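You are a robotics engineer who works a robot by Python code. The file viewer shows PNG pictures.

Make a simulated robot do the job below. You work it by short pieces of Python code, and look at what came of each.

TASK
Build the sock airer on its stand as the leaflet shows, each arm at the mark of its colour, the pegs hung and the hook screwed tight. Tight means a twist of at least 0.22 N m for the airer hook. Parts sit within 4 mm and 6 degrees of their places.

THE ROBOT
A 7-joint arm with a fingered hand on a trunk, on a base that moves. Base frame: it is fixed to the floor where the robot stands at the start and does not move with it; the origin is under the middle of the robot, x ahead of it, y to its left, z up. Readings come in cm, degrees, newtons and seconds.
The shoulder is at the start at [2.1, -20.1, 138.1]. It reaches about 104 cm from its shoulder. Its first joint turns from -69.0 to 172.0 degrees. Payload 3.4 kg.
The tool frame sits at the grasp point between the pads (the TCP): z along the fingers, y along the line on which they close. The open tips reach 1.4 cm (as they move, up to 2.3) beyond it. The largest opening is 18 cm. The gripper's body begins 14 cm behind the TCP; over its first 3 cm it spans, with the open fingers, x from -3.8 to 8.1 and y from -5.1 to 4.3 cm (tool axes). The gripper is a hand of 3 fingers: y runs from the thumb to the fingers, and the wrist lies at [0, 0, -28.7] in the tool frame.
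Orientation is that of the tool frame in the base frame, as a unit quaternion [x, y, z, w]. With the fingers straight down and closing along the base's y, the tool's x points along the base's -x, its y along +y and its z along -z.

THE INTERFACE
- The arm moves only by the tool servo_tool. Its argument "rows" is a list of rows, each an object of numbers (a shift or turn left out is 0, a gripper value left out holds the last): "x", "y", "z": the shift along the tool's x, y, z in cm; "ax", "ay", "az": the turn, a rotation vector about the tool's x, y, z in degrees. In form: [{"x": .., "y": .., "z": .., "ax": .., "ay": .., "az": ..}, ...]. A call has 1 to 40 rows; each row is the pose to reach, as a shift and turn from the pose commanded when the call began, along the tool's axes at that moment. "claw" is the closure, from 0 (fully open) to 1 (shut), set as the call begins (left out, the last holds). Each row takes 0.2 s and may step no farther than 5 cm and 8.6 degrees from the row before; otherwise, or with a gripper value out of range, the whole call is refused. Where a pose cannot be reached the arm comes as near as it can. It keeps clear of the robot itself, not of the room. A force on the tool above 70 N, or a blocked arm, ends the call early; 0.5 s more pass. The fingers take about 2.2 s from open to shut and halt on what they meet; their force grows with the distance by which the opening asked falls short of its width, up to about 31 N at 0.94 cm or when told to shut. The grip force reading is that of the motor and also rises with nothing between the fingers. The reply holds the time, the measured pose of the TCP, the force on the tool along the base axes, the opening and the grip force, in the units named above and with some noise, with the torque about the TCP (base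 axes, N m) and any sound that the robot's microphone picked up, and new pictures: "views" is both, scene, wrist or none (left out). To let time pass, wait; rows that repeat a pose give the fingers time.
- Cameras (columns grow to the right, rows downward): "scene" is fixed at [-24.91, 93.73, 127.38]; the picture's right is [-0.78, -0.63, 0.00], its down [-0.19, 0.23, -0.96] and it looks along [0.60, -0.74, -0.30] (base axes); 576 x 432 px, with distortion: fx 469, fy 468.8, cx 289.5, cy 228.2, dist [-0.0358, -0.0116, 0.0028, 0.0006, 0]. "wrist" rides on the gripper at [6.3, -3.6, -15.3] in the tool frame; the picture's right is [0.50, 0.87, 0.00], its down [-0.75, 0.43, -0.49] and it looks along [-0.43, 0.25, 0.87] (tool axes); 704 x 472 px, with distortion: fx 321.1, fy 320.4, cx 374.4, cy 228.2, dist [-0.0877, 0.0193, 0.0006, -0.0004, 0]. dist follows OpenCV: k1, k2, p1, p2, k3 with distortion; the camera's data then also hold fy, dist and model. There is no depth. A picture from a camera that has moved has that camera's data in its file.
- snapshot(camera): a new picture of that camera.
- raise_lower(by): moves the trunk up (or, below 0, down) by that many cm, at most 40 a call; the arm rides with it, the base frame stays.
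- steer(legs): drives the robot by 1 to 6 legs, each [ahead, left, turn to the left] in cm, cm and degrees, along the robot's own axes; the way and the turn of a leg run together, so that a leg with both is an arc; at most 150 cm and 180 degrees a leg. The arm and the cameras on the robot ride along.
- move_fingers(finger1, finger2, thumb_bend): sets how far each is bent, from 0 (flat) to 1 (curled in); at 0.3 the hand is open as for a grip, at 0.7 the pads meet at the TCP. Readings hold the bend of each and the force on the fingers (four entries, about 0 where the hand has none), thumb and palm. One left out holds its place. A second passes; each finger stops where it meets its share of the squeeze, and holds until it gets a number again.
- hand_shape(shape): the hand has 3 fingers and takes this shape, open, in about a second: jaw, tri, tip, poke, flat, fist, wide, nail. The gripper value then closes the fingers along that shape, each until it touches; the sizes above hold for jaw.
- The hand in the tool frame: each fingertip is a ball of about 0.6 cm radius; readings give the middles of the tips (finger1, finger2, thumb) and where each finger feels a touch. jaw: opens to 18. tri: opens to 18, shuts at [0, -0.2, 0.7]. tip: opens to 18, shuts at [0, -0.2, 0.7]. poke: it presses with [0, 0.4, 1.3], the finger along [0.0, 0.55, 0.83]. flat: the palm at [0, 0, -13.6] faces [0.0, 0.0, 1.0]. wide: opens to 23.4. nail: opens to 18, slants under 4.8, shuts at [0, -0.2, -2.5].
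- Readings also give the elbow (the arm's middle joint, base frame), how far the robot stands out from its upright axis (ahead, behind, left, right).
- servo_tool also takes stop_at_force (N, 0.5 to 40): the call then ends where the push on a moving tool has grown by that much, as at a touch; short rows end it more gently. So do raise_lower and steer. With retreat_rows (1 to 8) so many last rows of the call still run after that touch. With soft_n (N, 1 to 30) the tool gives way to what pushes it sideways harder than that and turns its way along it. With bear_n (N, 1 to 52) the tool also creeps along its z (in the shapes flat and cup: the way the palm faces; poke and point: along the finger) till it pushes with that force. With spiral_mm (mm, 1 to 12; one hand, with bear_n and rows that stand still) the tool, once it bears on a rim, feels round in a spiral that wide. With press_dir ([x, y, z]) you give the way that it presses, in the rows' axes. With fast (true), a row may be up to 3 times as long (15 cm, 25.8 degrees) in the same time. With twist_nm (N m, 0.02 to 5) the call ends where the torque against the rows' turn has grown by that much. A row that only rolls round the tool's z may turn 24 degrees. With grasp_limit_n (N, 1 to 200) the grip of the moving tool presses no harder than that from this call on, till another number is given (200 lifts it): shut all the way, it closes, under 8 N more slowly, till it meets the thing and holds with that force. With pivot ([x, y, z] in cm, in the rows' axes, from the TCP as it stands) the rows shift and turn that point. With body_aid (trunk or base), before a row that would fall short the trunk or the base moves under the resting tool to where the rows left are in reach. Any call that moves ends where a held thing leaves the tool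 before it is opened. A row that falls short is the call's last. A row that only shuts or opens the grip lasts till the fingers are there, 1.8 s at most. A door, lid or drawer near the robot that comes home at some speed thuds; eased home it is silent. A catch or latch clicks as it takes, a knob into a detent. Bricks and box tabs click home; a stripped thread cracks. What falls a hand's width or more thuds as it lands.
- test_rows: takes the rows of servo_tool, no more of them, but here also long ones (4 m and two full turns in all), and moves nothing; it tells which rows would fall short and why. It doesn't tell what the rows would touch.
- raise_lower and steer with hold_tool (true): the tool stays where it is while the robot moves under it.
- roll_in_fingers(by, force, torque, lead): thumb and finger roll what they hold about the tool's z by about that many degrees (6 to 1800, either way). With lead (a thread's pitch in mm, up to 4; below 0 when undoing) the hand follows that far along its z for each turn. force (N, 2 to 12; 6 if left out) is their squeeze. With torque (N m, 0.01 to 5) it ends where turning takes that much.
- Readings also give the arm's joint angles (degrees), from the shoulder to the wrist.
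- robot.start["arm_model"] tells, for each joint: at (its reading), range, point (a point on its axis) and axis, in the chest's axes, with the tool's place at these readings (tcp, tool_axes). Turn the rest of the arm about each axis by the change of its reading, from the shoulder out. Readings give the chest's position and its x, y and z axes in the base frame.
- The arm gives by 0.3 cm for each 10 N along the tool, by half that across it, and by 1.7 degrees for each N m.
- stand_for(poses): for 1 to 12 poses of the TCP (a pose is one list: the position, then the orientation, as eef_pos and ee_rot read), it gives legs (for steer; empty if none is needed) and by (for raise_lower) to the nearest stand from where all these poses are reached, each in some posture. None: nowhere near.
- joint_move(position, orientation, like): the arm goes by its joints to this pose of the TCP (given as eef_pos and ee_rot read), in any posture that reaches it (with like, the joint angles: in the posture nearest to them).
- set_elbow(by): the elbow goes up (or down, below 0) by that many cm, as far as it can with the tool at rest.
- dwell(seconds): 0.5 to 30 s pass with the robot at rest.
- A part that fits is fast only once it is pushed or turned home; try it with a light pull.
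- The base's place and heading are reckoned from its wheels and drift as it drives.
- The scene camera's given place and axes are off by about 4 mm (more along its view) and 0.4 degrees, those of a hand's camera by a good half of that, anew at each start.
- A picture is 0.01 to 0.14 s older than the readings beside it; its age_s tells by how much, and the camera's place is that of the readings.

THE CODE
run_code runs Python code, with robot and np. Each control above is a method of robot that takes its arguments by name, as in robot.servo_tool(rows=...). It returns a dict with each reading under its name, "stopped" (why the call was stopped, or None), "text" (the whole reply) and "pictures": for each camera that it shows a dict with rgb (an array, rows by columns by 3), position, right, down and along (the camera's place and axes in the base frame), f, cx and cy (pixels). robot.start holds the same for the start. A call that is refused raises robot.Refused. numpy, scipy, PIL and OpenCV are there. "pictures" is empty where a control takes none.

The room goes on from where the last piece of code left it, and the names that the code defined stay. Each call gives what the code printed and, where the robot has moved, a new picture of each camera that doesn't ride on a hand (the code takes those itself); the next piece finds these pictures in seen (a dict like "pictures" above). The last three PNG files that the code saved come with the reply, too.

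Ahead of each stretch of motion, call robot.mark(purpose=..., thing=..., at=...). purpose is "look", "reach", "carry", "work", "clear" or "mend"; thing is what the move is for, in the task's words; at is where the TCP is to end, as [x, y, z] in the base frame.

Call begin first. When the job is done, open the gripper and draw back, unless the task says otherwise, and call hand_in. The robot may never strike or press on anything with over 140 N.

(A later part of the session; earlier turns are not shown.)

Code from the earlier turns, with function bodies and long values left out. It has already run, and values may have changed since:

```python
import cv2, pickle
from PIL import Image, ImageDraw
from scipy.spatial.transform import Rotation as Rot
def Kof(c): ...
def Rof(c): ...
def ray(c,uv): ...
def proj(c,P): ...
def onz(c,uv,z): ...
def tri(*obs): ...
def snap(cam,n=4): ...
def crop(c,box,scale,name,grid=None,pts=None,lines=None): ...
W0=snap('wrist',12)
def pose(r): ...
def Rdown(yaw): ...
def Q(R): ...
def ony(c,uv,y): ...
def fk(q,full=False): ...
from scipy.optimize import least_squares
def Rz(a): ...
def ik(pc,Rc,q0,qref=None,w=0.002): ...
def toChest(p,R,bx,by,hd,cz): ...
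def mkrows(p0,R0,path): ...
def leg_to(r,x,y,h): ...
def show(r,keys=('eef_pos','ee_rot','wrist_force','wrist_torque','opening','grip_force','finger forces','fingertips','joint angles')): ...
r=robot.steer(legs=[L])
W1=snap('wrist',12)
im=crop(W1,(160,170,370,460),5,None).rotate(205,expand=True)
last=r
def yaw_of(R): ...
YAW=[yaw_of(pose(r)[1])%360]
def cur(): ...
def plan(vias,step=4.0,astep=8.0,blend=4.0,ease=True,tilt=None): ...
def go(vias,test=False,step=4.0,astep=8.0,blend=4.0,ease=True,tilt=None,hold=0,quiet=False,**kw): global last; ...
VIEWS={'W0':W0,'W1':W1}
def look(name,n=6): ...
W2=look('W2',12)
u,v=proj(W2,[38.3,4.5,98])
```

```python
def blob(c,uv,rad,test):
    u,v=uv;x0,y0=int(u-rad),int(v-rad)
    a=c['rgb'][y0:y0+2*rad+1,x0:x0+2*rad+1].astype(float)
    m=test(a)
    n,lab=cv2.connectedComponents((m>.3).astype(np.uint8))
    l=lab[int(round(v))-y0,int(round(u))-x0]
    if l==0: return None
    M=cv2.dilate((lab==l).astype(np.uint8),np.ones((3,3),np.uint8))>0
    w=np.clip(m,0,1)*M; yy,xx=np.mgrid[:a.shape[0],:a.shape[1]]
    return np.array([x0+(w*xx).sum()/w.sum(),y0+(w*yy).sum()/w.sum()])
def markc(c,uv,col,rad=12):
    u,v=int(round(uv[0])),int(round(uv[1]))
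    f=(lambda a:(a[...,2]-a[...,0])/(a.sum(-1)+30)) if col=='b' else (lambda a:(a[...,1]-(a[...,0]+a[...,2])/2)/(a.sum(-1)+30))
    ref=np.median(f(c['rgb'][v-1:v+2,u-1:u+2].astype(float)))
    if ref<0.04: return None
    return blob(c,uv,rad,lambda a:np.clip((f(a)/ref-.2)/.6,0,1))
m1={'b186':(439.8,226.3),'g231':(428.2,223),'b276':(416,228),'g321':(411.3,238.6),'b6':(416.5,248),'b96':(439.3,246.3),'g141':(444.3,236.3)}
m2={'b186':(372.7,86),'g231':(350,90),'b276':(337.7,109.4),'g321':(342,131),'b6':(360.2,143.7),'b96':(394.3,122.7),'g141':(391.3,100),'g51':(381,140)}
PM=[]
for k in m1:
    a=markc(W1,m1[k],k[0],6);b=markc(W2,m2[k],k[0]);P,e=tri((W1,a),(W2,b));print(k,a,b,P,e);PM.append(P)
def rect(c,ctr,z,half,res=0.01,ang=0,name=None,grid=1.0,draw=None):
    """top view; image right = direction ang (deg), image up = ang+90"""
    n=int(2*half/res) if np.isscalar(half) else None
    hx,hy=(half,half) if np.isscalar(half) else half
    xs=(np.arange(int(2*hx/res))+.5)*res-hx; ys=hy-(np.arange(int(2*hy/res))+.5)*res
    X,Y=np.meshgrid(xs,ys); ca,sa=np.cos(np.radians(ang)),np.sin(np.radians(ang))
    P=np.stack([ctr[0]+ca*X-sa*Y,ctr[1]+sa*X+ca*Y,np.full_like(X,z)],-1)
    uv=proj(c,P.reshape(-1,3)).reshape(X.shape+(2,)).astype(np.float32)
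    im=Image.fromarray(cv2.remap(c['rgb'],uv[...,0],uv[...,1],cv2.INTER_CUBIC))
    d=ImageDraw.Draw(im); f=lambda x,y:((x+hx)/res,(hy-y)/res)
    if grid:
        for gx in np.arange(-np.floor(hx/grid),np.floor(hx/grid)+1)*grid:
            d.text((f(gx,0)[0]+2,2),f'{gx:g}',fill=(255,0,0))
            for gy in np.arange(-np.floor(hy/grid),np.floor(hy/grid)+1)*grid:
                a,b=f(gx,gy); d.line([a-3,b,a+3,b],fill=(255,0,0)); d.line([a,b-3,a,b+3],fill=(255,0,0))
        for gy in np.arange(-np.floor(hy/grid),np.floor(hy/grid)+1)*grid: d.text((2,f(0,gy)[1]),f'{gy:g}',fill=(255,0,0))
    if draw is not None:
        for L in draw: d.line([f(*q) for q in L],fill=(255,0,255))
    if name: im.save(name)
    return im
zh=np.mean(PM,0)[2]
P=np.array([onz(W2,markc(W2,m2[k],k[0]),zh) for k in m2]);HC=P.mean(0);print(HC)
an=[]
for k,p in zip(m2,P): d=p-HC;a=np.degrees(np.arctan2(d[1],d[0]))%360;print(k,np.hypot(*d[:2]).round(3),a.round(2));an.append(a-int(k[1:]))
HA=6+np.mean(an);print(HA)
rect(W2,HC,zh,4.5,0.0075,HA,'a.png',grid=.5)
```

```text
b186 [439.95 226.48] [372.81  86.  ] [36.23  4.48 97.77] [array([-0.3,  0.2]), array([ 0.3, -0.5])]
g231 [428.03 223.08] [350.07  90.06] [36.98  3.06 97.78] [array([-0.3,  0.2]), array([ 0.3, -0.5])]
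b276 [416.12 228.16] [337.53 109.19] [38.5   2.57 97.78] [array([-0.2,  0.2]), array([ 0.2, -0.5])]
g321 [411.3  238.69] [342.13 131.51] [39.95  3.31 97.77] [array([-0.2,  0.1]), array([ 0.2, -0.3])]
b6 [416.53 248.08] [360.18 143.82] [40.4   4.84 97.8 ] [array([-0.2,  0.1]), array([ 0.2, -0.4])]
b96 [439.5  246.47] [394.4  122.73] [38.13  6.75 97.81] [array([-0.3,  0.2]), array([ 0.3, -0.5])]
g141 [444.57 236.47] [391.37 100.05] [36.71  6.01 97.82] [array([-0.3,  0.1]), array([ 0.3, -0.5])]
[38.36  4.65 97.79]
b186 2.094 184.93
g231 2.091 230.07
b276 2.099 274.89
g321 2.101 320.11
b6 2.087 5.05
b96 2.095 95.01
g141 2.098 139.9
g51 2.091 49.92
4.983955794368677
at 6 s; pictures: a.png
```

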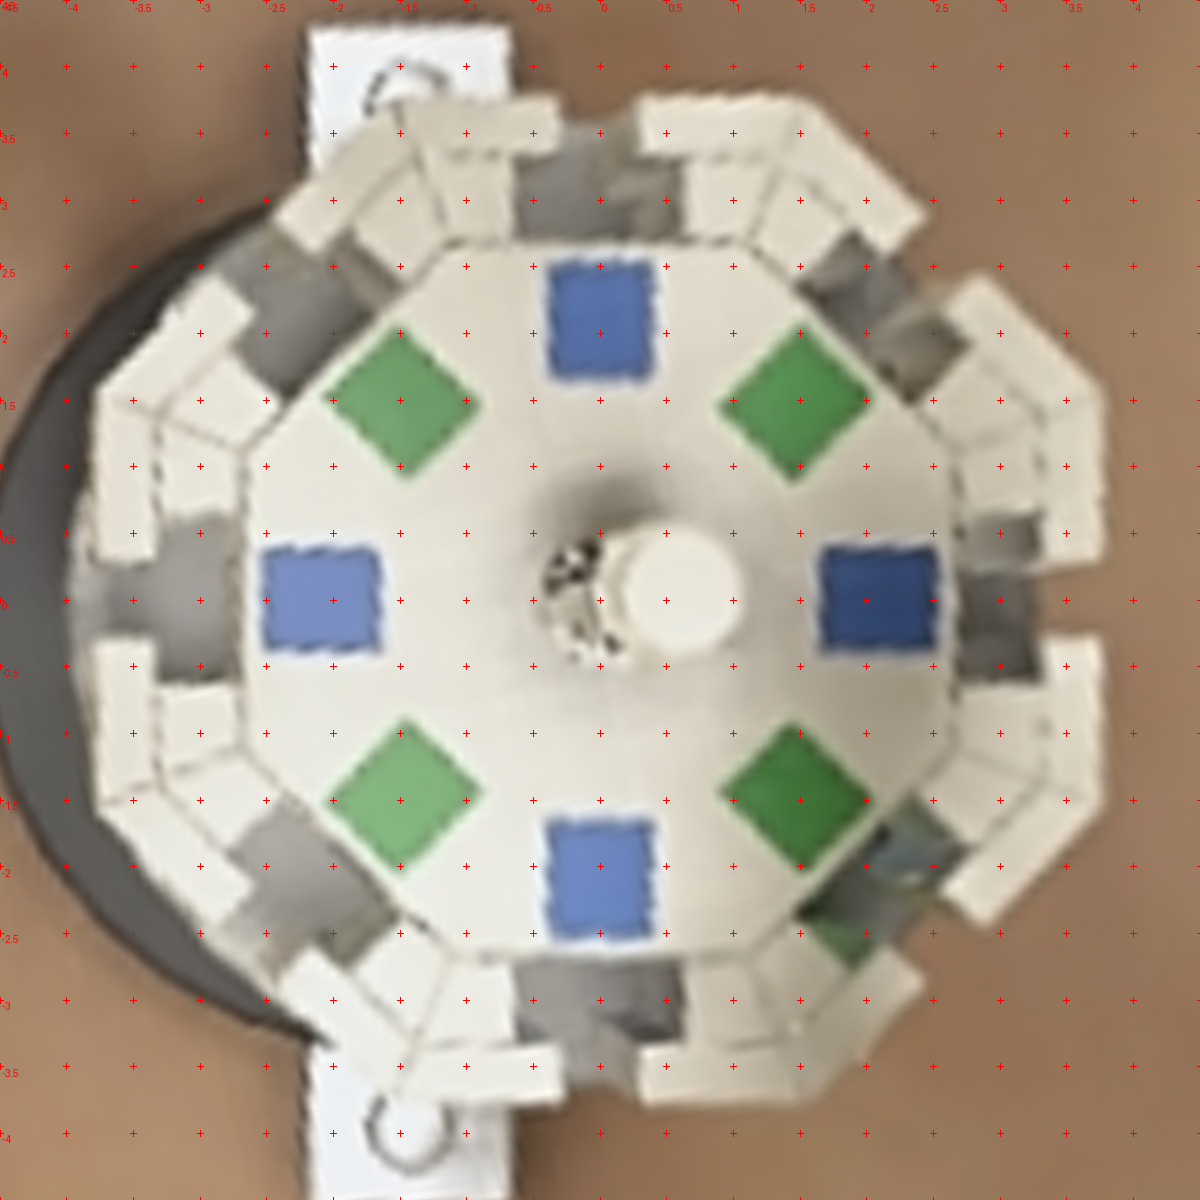

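```python
robot.mark(purpose='reach',thing='first blue arm',at=[29,50,95])
go([(37,20,105.5,146),(29,50,95,97)],blend=10,claw=0.8)
W3=look('W3',10)
Image.fromarray(W3['rgb']).resize((1408,944),Image.BICUBIC).save('a.png')
```

```text
stopped: None | eef_pos: [28.98, 49.96, 94.77] | ee_rot: [0.664, 0.748, 0.0, 0.001] | wrist_force: [-0.4, 0.2, -0.1] | wrist_torque: [-0.02, -0.04, -0.03] | opening: 3.54 | grip_force: 0.1 | finger forces: [0.0, 0.0, 0.1, 0.1, 0.1, 0.0] | fingertips: [[2.11, 1.14, 0.74], [-2.11, 1.19, 0.84], [-0.03, -2.39, 0.76]] | joint angles: [59.4, 14.3, -78.8, 104.3, 61.5, -99.7, 93.0]
at 9 s; pictures: scene, a.png
```

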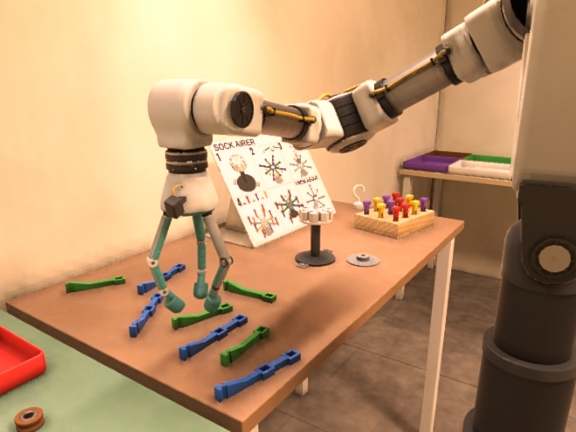

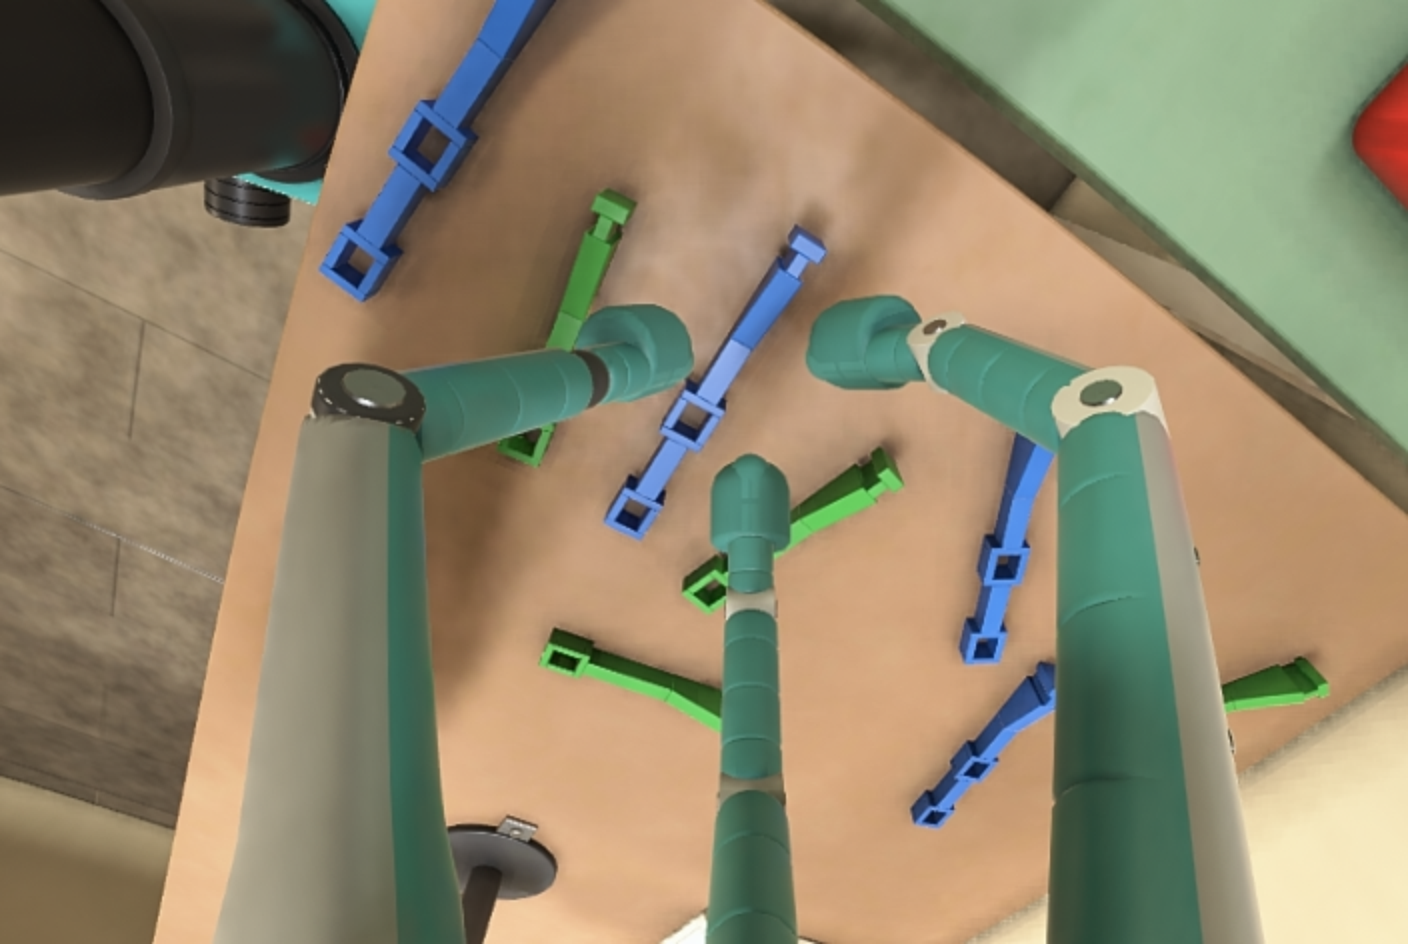

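```python
S1=snap('scene',10)
p,R=pose(last);tips=np.array(last['fingertips'])@R.T+p
crop(S1,(135,235,255,345),10,'a.png',grid=10,pts=proj(S1,tips))
crop(W3,(285,80,465,290),6.5,'b.png',grid=10,pts=proj(W3,tips))
crop(W3,(150,0,330,160),7,'c.png',grid=10)
```

```text
at 9 s; pictures: a.png, b.png, c.png
```

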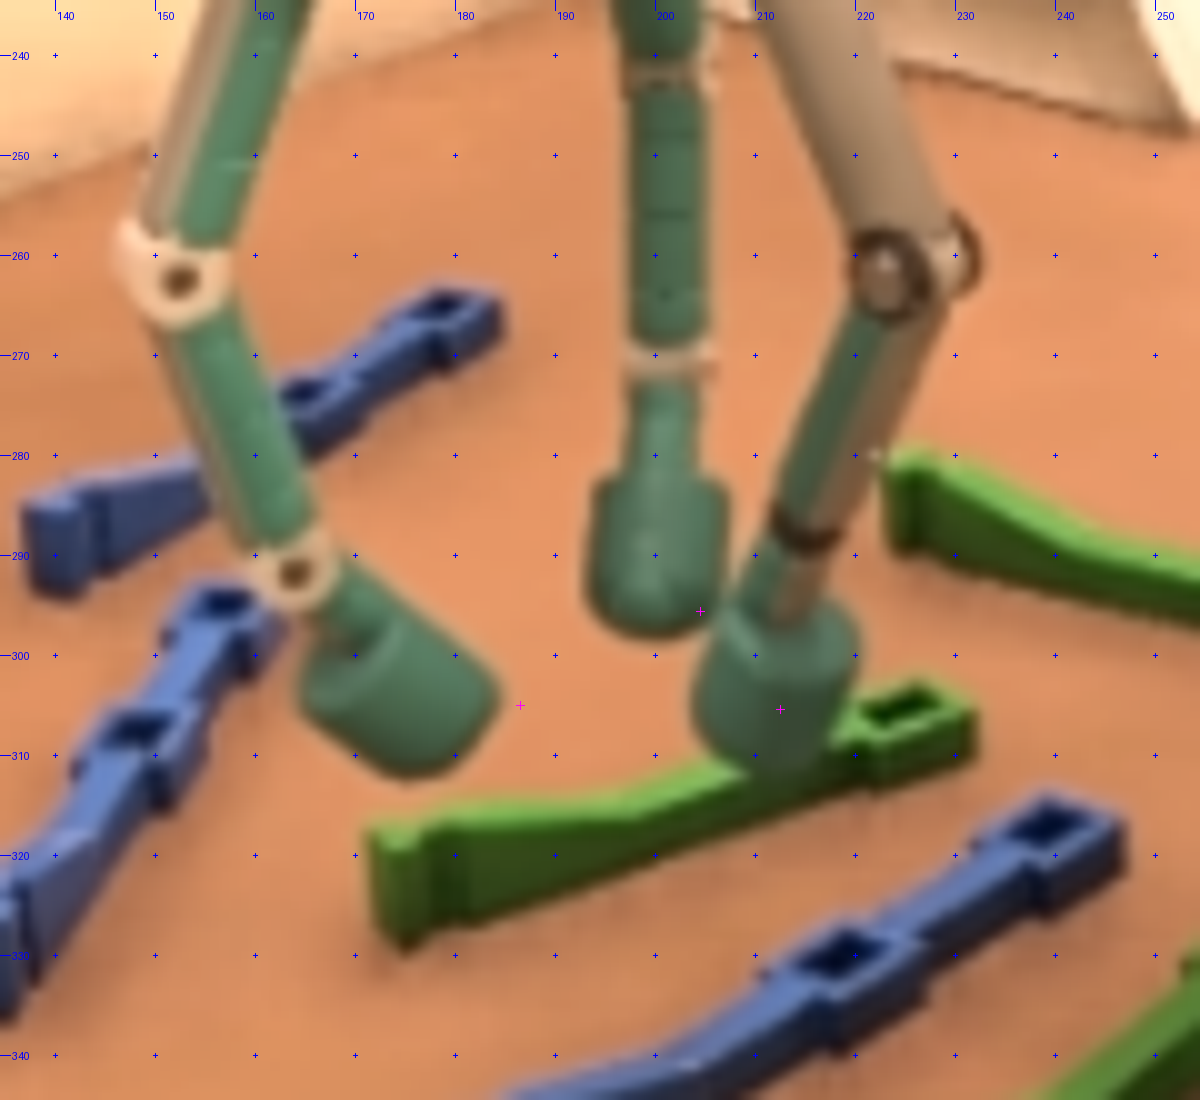

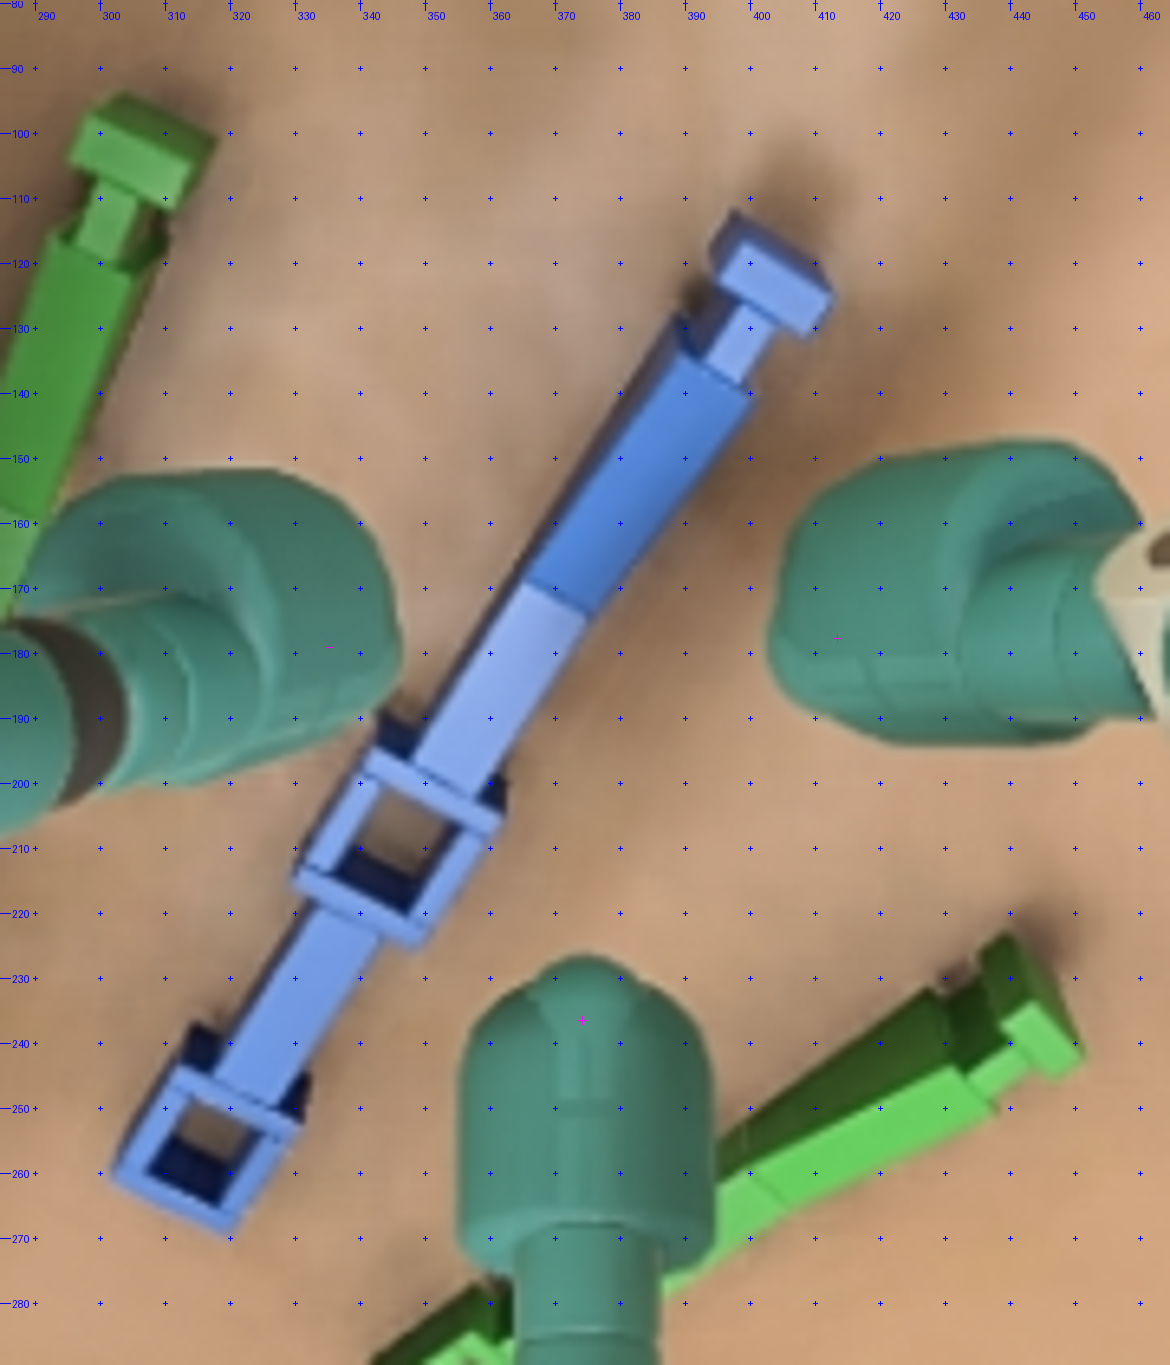

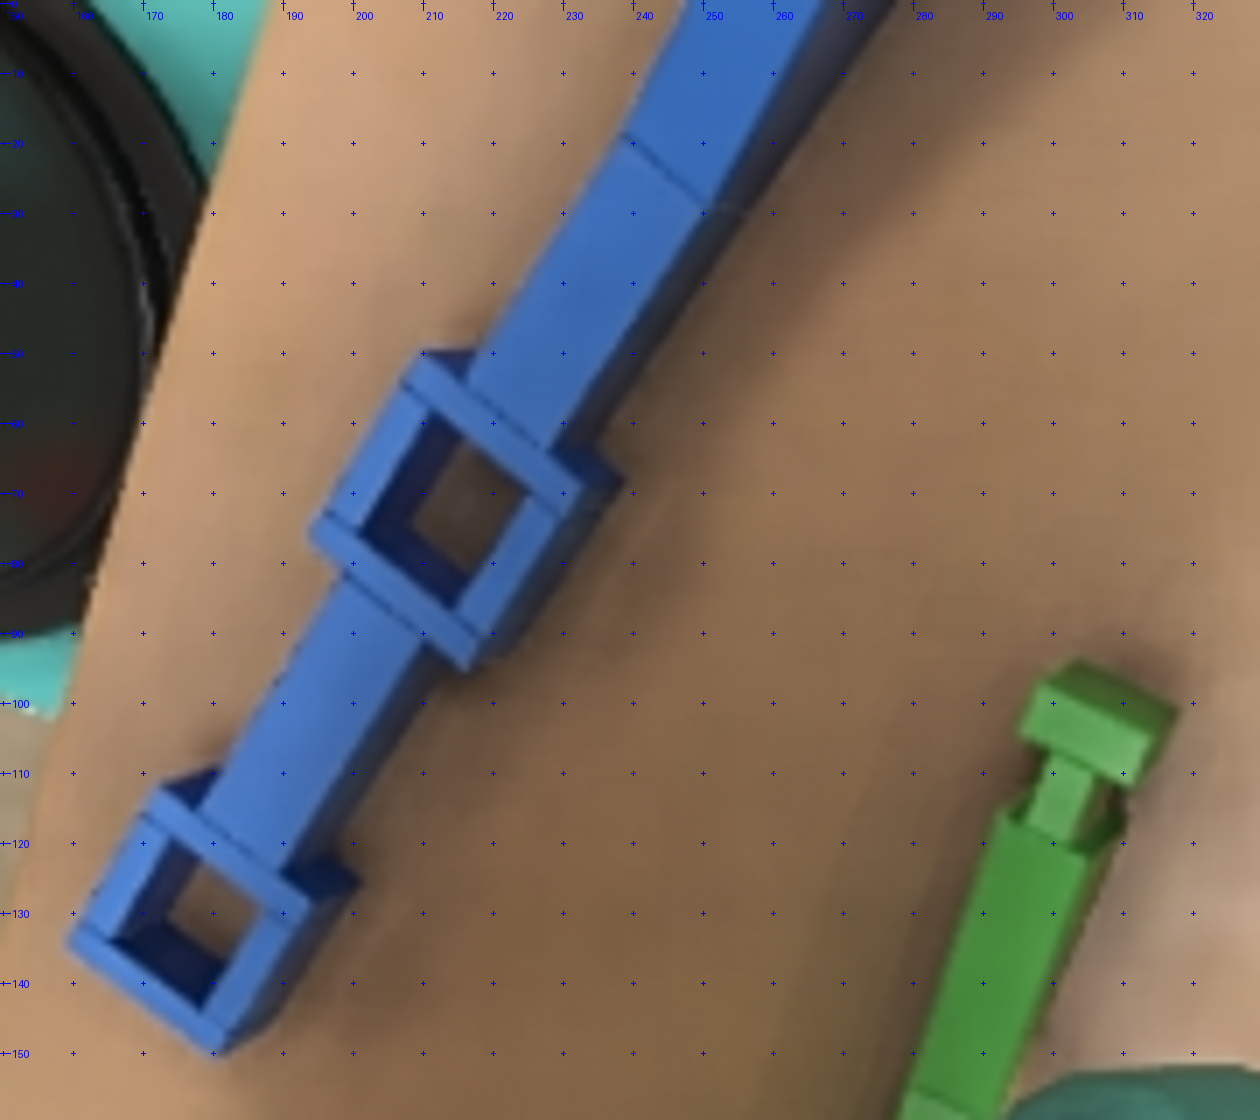

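```python
crop(W2,(470,60,704,360),5,'a.png',grid=10)
crop(W3,(255,205,680,425),4,'b.png',grid=10)
crop(W1,(405,245,600,415),7,'c.png',grid=10)
```

```text
at 9 s; pictures: a.png, b.png, c.png
```

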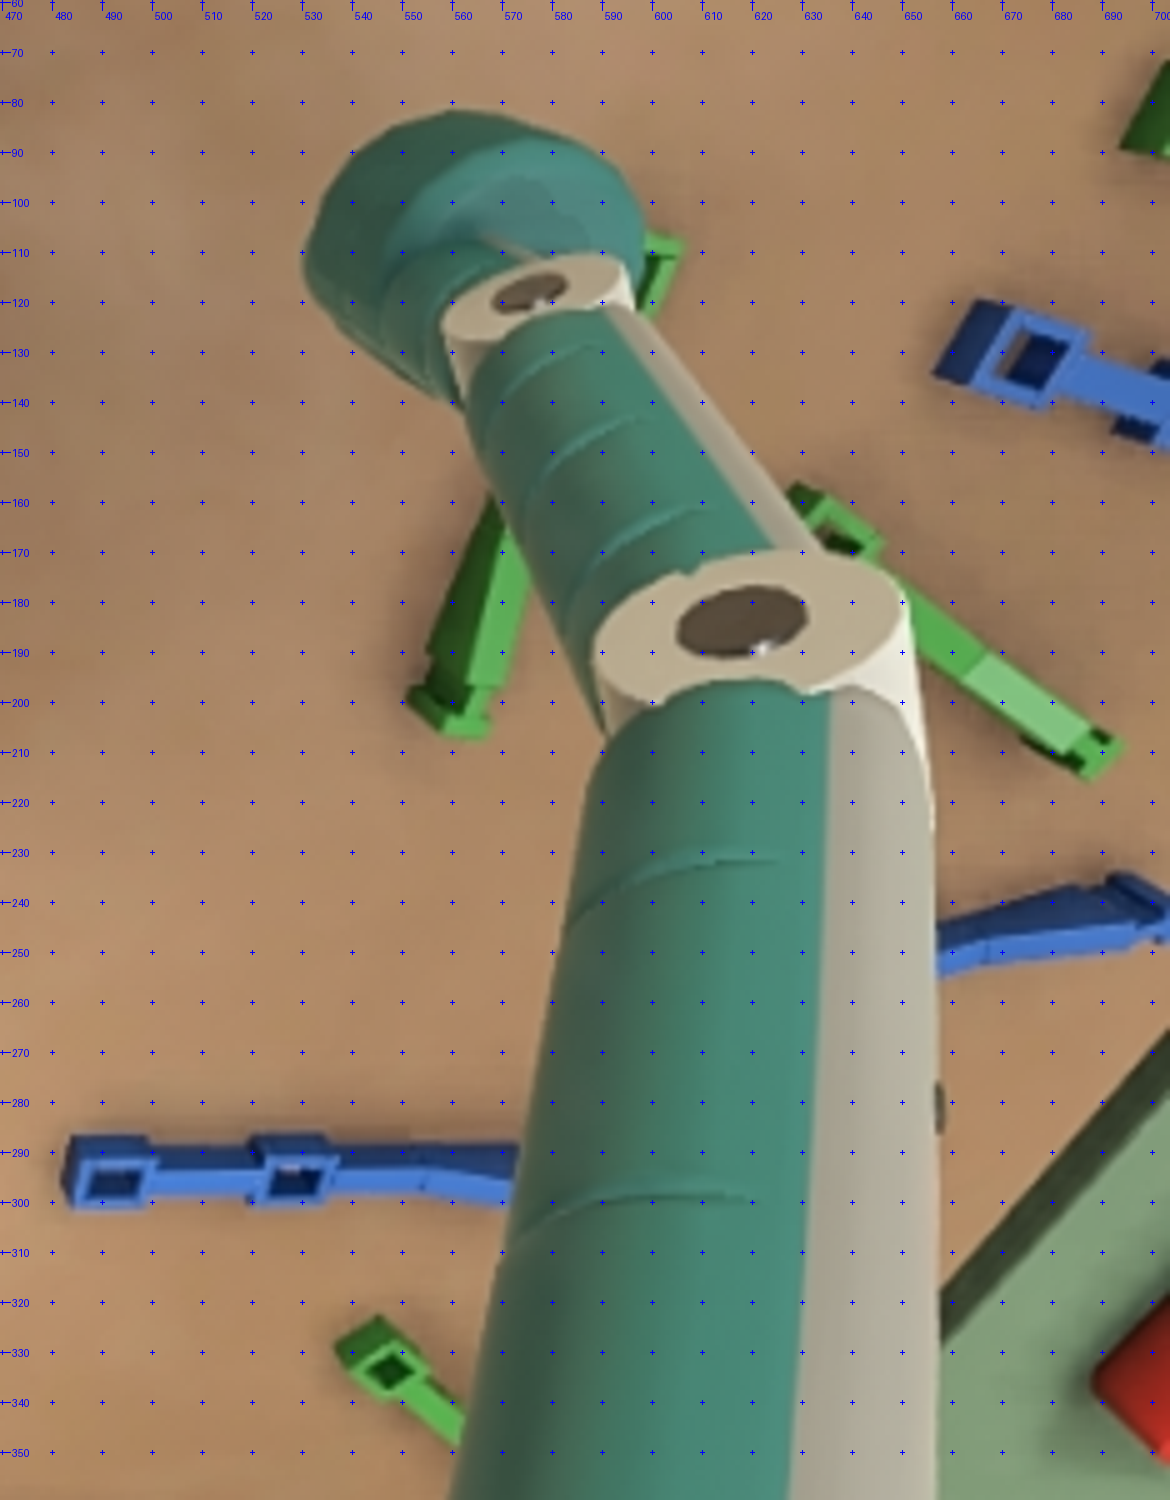

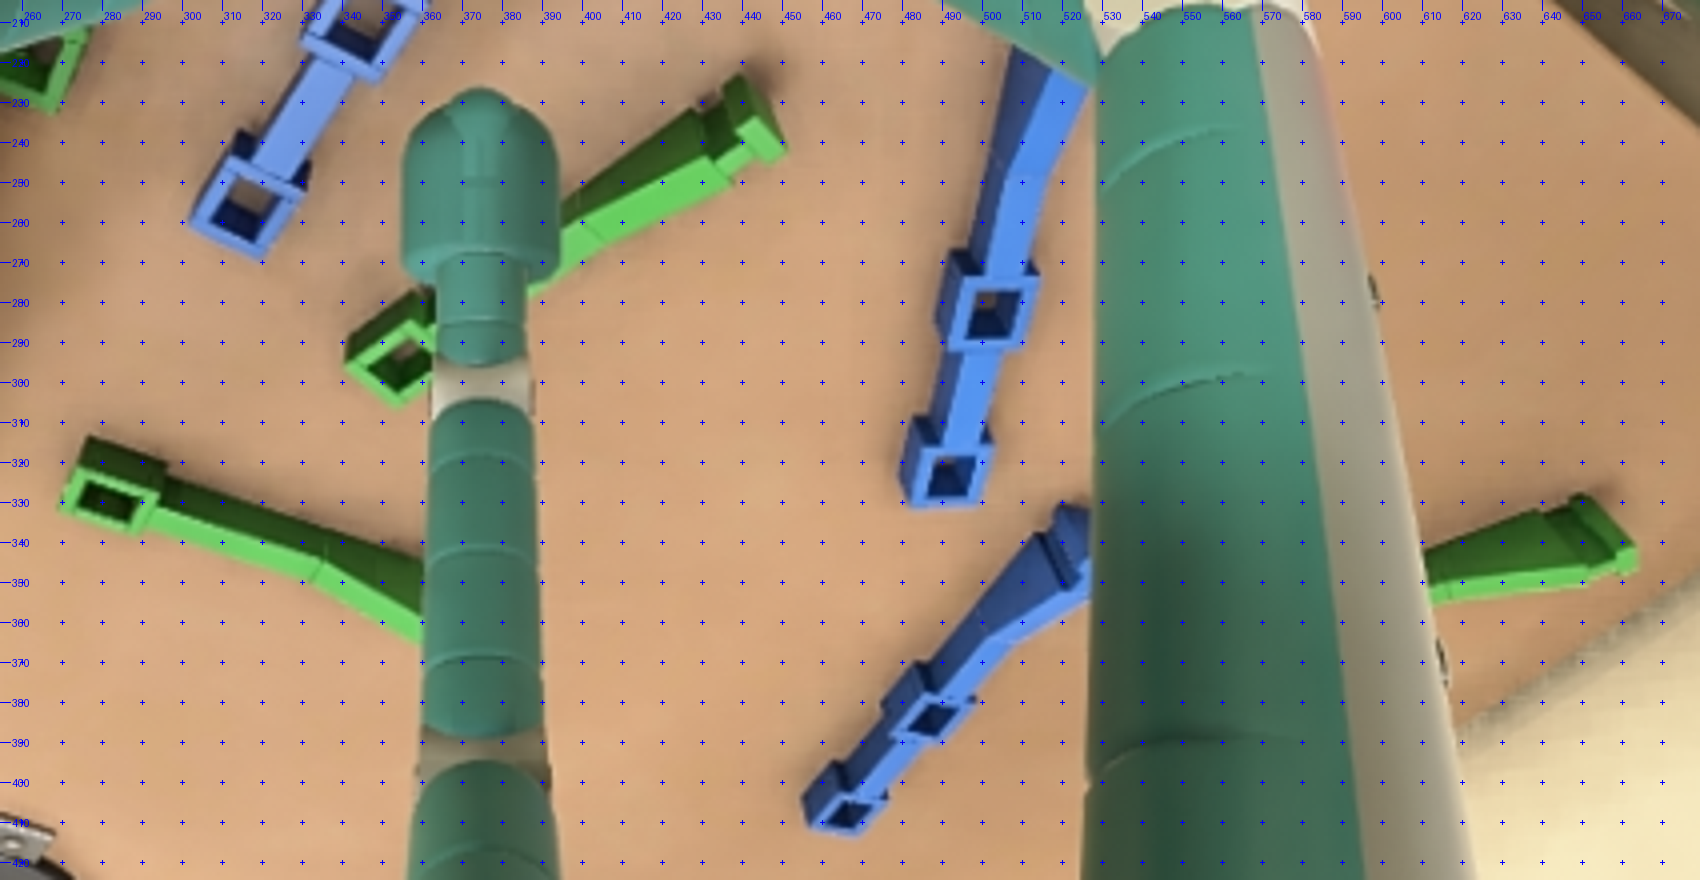

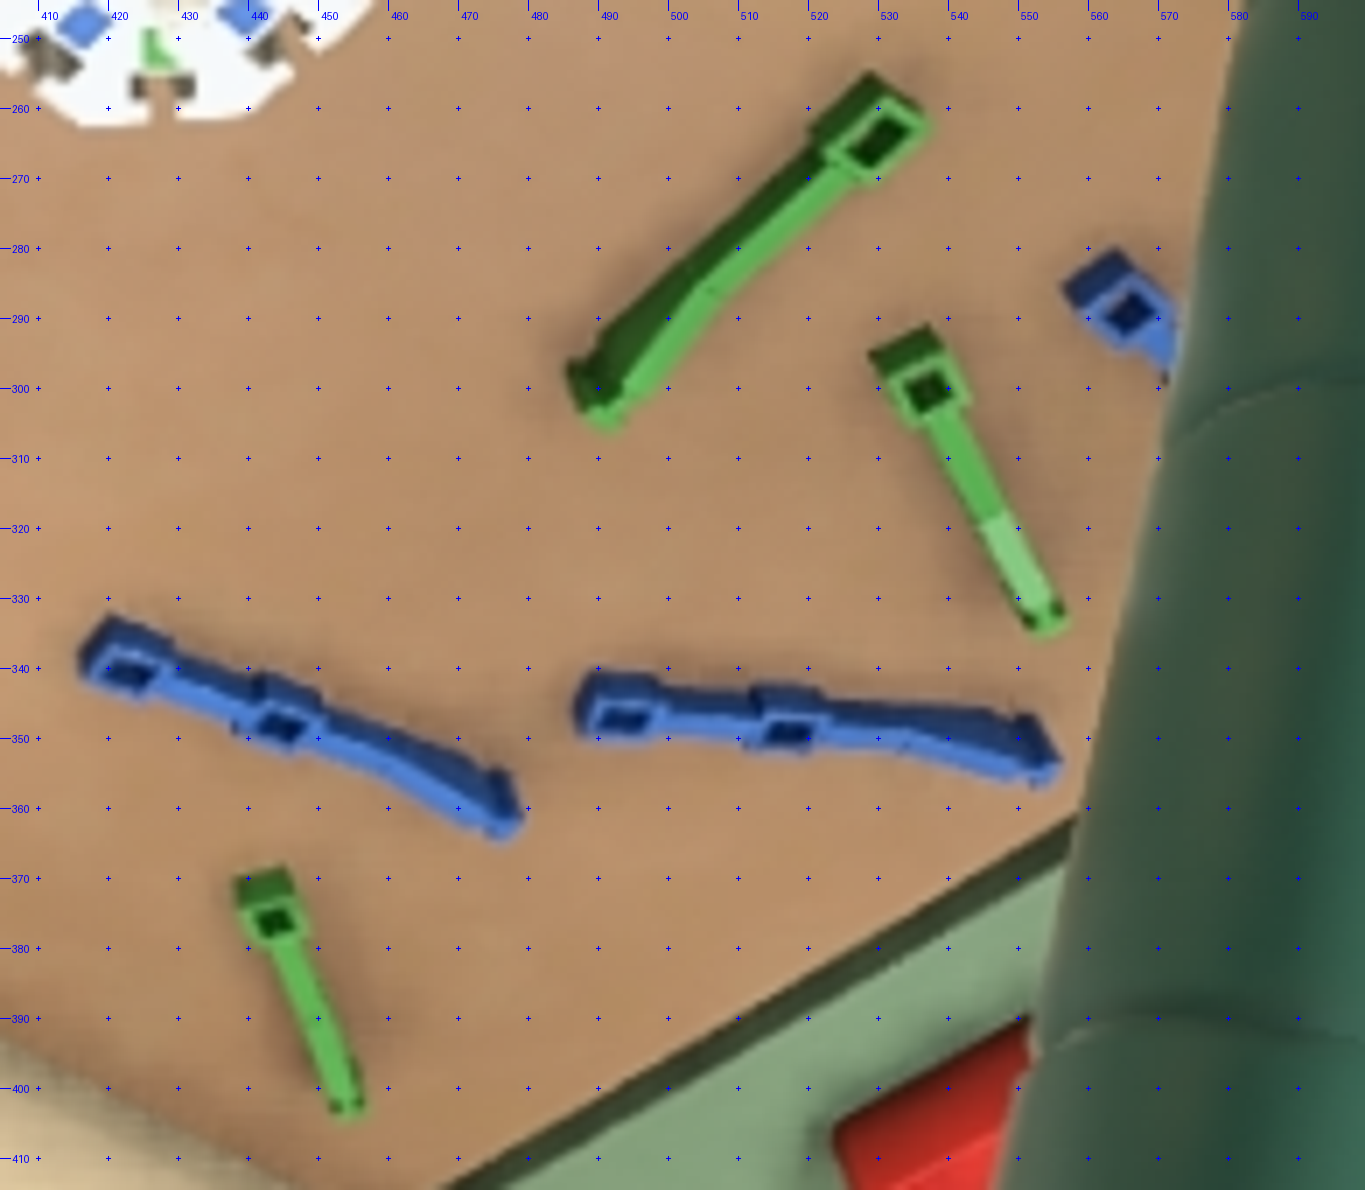

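```python
OBS={ # name: {view:uv}
'B2t':{'W1':(565.8,289.3),'W2':(676.3,131),'W3':(315.9,256.6)},
'B4t':{'W1':(422.8,340.8),'W2':(492.2,296),'W3':(466,407.7)},
'B4m':{'W1':(444.5,348.2),'W2':(528.3,295.4),'W3':(487.5,384.2)},
'B3t':{'W1':(493.3,347.3),'W3':(491.3,323.6)},
'B3m':{'W1':(517,349),'W3':(502.5,282.7)},
'G3t':{'W1':(529.5,264.5),'W3':(281.3,329.3)},
'G2t':{'W1':(536.8,300),'W3':(355.2,295.3)},
'G4t':{'W1':(443.5,376),'W2':(547.4,333.3)},
'G3h':{'W1':(491,304.3),'W2':(562.3,205)},
'G2h':{'W1':(554,333.5),'W2':(690.3,211.5),'W3':(444.8,239.3)},
'B2b1':{'W1':(564,280),'W2':(665,119.3)},'B2b2':{'W1':(556,285.5),'W2':(656,134.3)}}
for k in m1: OBS[k]={'W1':markc(W1,m1[k],k[0],6),'W2':markc(W2,m2[k],k[0])}
def corr(c,x):
    d=dict(c);R=Rof(c);d['position']=np.array(c['position'])+R@x[:3]
    R2=R@Rot.from_rotvec(np.radians(x[3:6])).as_matrix();d['right'],d['down'],d['along']=R2.T;return d
def BA(OBS,verbose=True):
    names=list(OBS);X0=np.array([tri(*[(VIEWS[v],uv) for v,uv in OBS[n].items()])[0] for n in names])
    def f(x):
        cs={v:corr(VIEWS[v],x[:6]) for v in {v for n in names for v in OBS[n]}}
        res=[x[:3]/.25*.3,x[3:6]/.25*.3]
        for i,n in enumerate(names):
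            for v,uv in OBS[n].items(): res.append(proj(cs[v],x[6+3*i:9+3*i])-uv)
        return np.concatenate(res)
    x0=np.r_[np.zeros(6),X0.ravel()];r=least_squares(f,x0)
    sd=np.sqrt(np.diag(np.linalg.inv(r.jac.T@r.jac)))*.3
    if verbose:
        print('rms',np.sqrt(np.mean(f(x0)[6:]**2)).round(2),np.sqrt(np.mean(r.fun[6:]**2)).round(2),'he',r.x[:6],sd[:6])
        for i,n in enumerate(names): print(n,X0[i],r.x[6+3*i:9+3*i])
    return r.x[:6],{n:r.x[6+3*i:9+3*i] for i,n in enumerate(names)}
HE,PT=BA(OBS)
for n in ['W1','W2','W3']:
    c=VIEWS[n];p,R=c['tcp'];print(n,R.T@(c['position']-p),(R.T@Rof(c)).T.round(4).tolist())
```

```text
rms 0.51 0.18 he [-0.03 -0.02 -0.02  0.05  0.07  0.44] [0.14 0.13 0.22 0.06 0.12 0.13]
B2t [30.07 39.36 86.15] [30.13 39.53 86.26]
B4t [58.78 30.23 86.03] [58.76 30.11 86.07]
B4m [57.08 35.47 86.03] [57.12 35.36 86.1 ]
B3t [49.44 43.01 86.12] [49.51 42.94 86.14]
B3m [46.11 47.46 86.13] [46.22 47.41 86.17]
G3t [32.17 28.98 86.05] [32.12 29.1  86.06]
G2t [35.65 37.72 86.09] [35.67 37.79 86.14]
G4t [63.19 43.05 85.98] [63.78 43.63 85.47]
G3h [42.2  30.26 87.72] [42.38 30.53 87.53]
G2h [37.63 48.   87.03] [37.72 48.07 87.2 ]
B2b1 [29.22 37.83 85.33] [29.35 38.04 85.38]
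B2b2 [31.03 38.05 85.23] [31.15 38.27 85.27]
b186 [36.23  4.48 97.77] [36.2   4.53 97.75]
g231 [36.98  3.06 97.78] [36.94  3.1  97.74]
b276 [38.5   2.57 97.78] [38.46  2.6  97.73]
g321 [39.95  3.31 97.77] [39.91  3.34 97.71]
b6 [40.4   4.84 97.8 ] [40.38  4.87 97.74]
b96 [38.13  6.75 97.81] [38.12  6.79 97.77]
g141 [36.71  6.01 97.82] [36.69  6.06 97.8 ]
W1 [  6.34  -3.64 -15.54] [[0.4986, 0.8669, 0.0014], [-0.7539, 0.4344, -0.4929], [-0.4278, 0.2446, 0.8701]]
W2 [  6.29  -3.68 -15.31] [[0.5016, 0.8651, -0.0013], [-0.7537, 0.4362, -0.4916], [-0.4247, 0.2475, 0.8708]]
W3 [  6.28  -3.59 -15.25] [[0.4994, 0.8664, 0.0023], [-0.7537, 0.4358, -0.492], [-0.4272, 0.2439, 0.8706]]
at 9 s; pictures: none, as the robot has not moved
```

```python
ps=[robot.snapshot(camera='wrist')['pictures']['wrist'] for i in range(6)]
np.set_printoptions(precision=3)
for q in ps: print(q['position'],q['right'],q['along'])
C3=corr(W3,HE)
for z in (87.2,86.15,85.0):
    print(z,[onz(C3,uv,z)[:2] for uv in {87.2:[(398.5,116.5),(412.7,125.2),(408.5,131.5),(394.5,123.3),(390.3,133.7),(400.7,140.5)],86.15:[(365.2,168.5),(375.5,174.5),(343,193.7),(362.3,205),(348.3,225.5),(329.3,214.7),(312,243.3),(331,252.3),(320,269.5),(301.3,260.5)],85.0:[(397.5,111.7),(393.5,118),(342.5,188),(315,236.5),(388.5,127.5)]}[z]])
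a=onz(C3,(403.6,124.1),87.2);b=onz(C3,(315.9,256.6),86.15);d=b-a;th=np.degrees(np.arctan2(d[1],d[0]));print(a,b,th,np.hypot(*d[:2]))
u=d/np.hypot(*d[:2])
i1=rect(C3,a+u*2,87.2,(3,1.5),0.004,th,None,.5);i2=rect(C3,a+u*10,86.15,(6,1.5),0.008,th,None,.5)
im=Image.new('RGB',(1500,1130));im.paste(i1,(0,0));im.paste(i2,(0,755));im.save('a.png')
```

```text
[ 24.65  55.79 110.01] [ 0.801  0.599 -0.002] [ 0.294 -0.396 -0.87 ]
[ 24.65  55.79 110.01] [ 0.801  0.599 -0.002] [ 0.294 -0.396 -0.87 ]
[ 24.65  55.79 110.01] [ 0.801  0.599 -0.002] [ 0.294 -0.396 -0.87 ]
[ 24.65  55.79 110.01] [ 0.801  0.599 -0.002] [ 0.294 -0.396 -0.87 ]
[ 24.65  55.79 110.01] [ 0.801  0.599 -0.002] [ 0.294 -0.396 -0.87 ]
[ 24.65  55.79 110.01] [ 0.801  0.599 -0.002] [ 0.294 -0.396 -0.87 ]
87.2 [array([28.417, 53.549]), array([29.58 , 53.675]), array([29.622, 53.158]), array([28.481, 53.019]), array([28.689, 52.271]), array([29.58 , 52.329])]
86.15 [array([28.958, 48.822]), array([29.893, 48.9  ]), array([28.754, 46.035]), array([30.593, 46.133]), array([30.751, 43.854]), array([28.889, 43.77 ]), array([29.18 , 40.472]), array([31.044, 40.663]), array([31.254, 38.438]), array([29.346, 38.291])]
85.0 [array([28.504, 53.566]), array([28.549, 53.019]), array([28.63 , 45.972]), array([29.243, 40.529]), array([28.68 , 52.227])]
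[29.023 53.354 87.2  ] [30.196 39.457 86.15 ] -85.17565019109615 13.946768785634715
at 9 s; pictures: a.png
```

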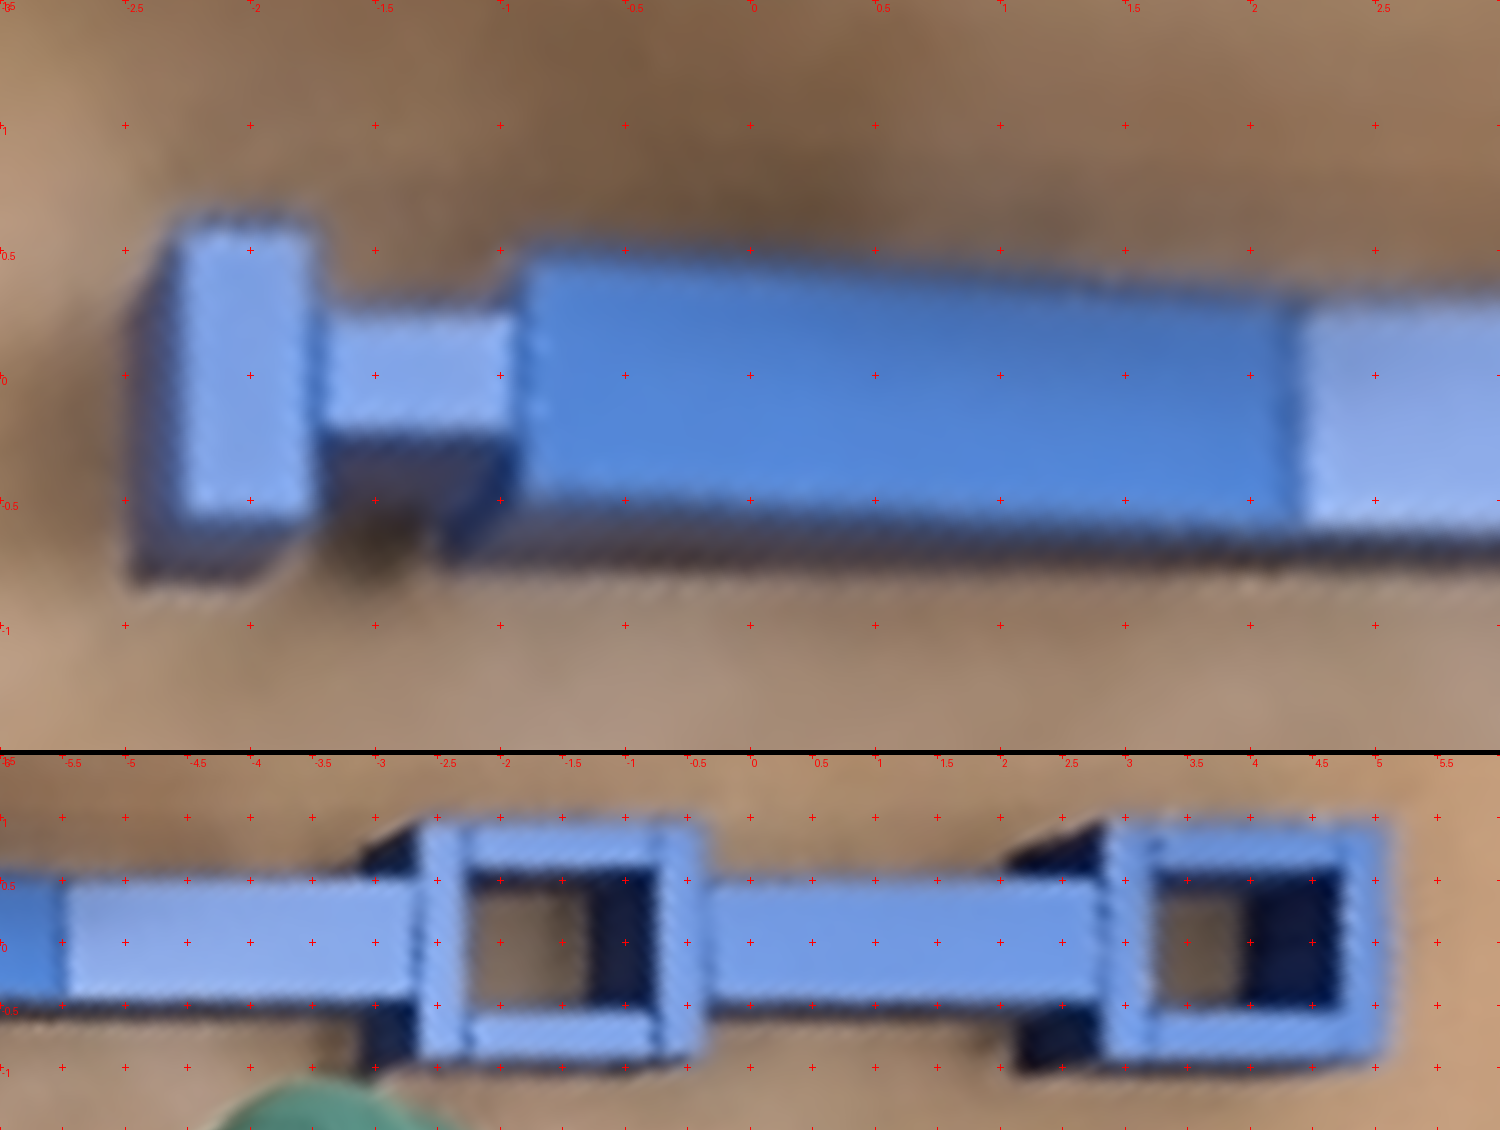

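```python
def U(a): return np.array([np.cos(np.radians(a)),np.sin(np.radians(a)),0.])
def grip_pose(head,th,s=5.1,off=0.55):
    yaw=th+180; return np.r_[head[:2],0]+s*U(th)+off*U(yaw-90),yaw
g,yw=grip_pose(a,th);print(g,yw)
robot.mark(purpose='reach',thing='first blue arm',at=[g[0],g[1],87.3])
go([(g[0],g[1],90.5,yw),(g[0],g[1],88.2,yw)],step=2.5,blend=1.5)
W4=look('W4',8);S2=snap('scene',8)
p,R=pose(last);tips=np.array(last['fingertips'])@R.T+p
crop(S2,(150,285,270,375),10,'a.png',grid=10,pts=proj(S2,tips))
crop(W4,(260,40,490,330),4.5,'b.png',grid=10,pts=proj(W4,tips))
```

```text
[30.    48.318  0.   ] 94.82434980890385
stopped: None | eef_pos: [29.97, 48.28, 88.21] | ee_rot: [0.678, 0.735, 0.001, -0.002] | wrist_force: [0.0, 0.7, -0.2] | wrist_torque: [0.01, 0.03, 0.02] | opening: 3.54 | grip_force: 0.1 | finger forces: [0.0, 0.0, 0.0, 0.1, 0.0, 0.0] | fingertips: [[2.11, 1.14, 0.74], [-2.11, 1.19, 0.84], [-0.03, -2.39, 0.76]] | joint angles: [55.4, 16.4, -82.0, 100.4, 56.9, -93.1, 91.2]
at 10 s; pictures: scene, a.png, b.png
```

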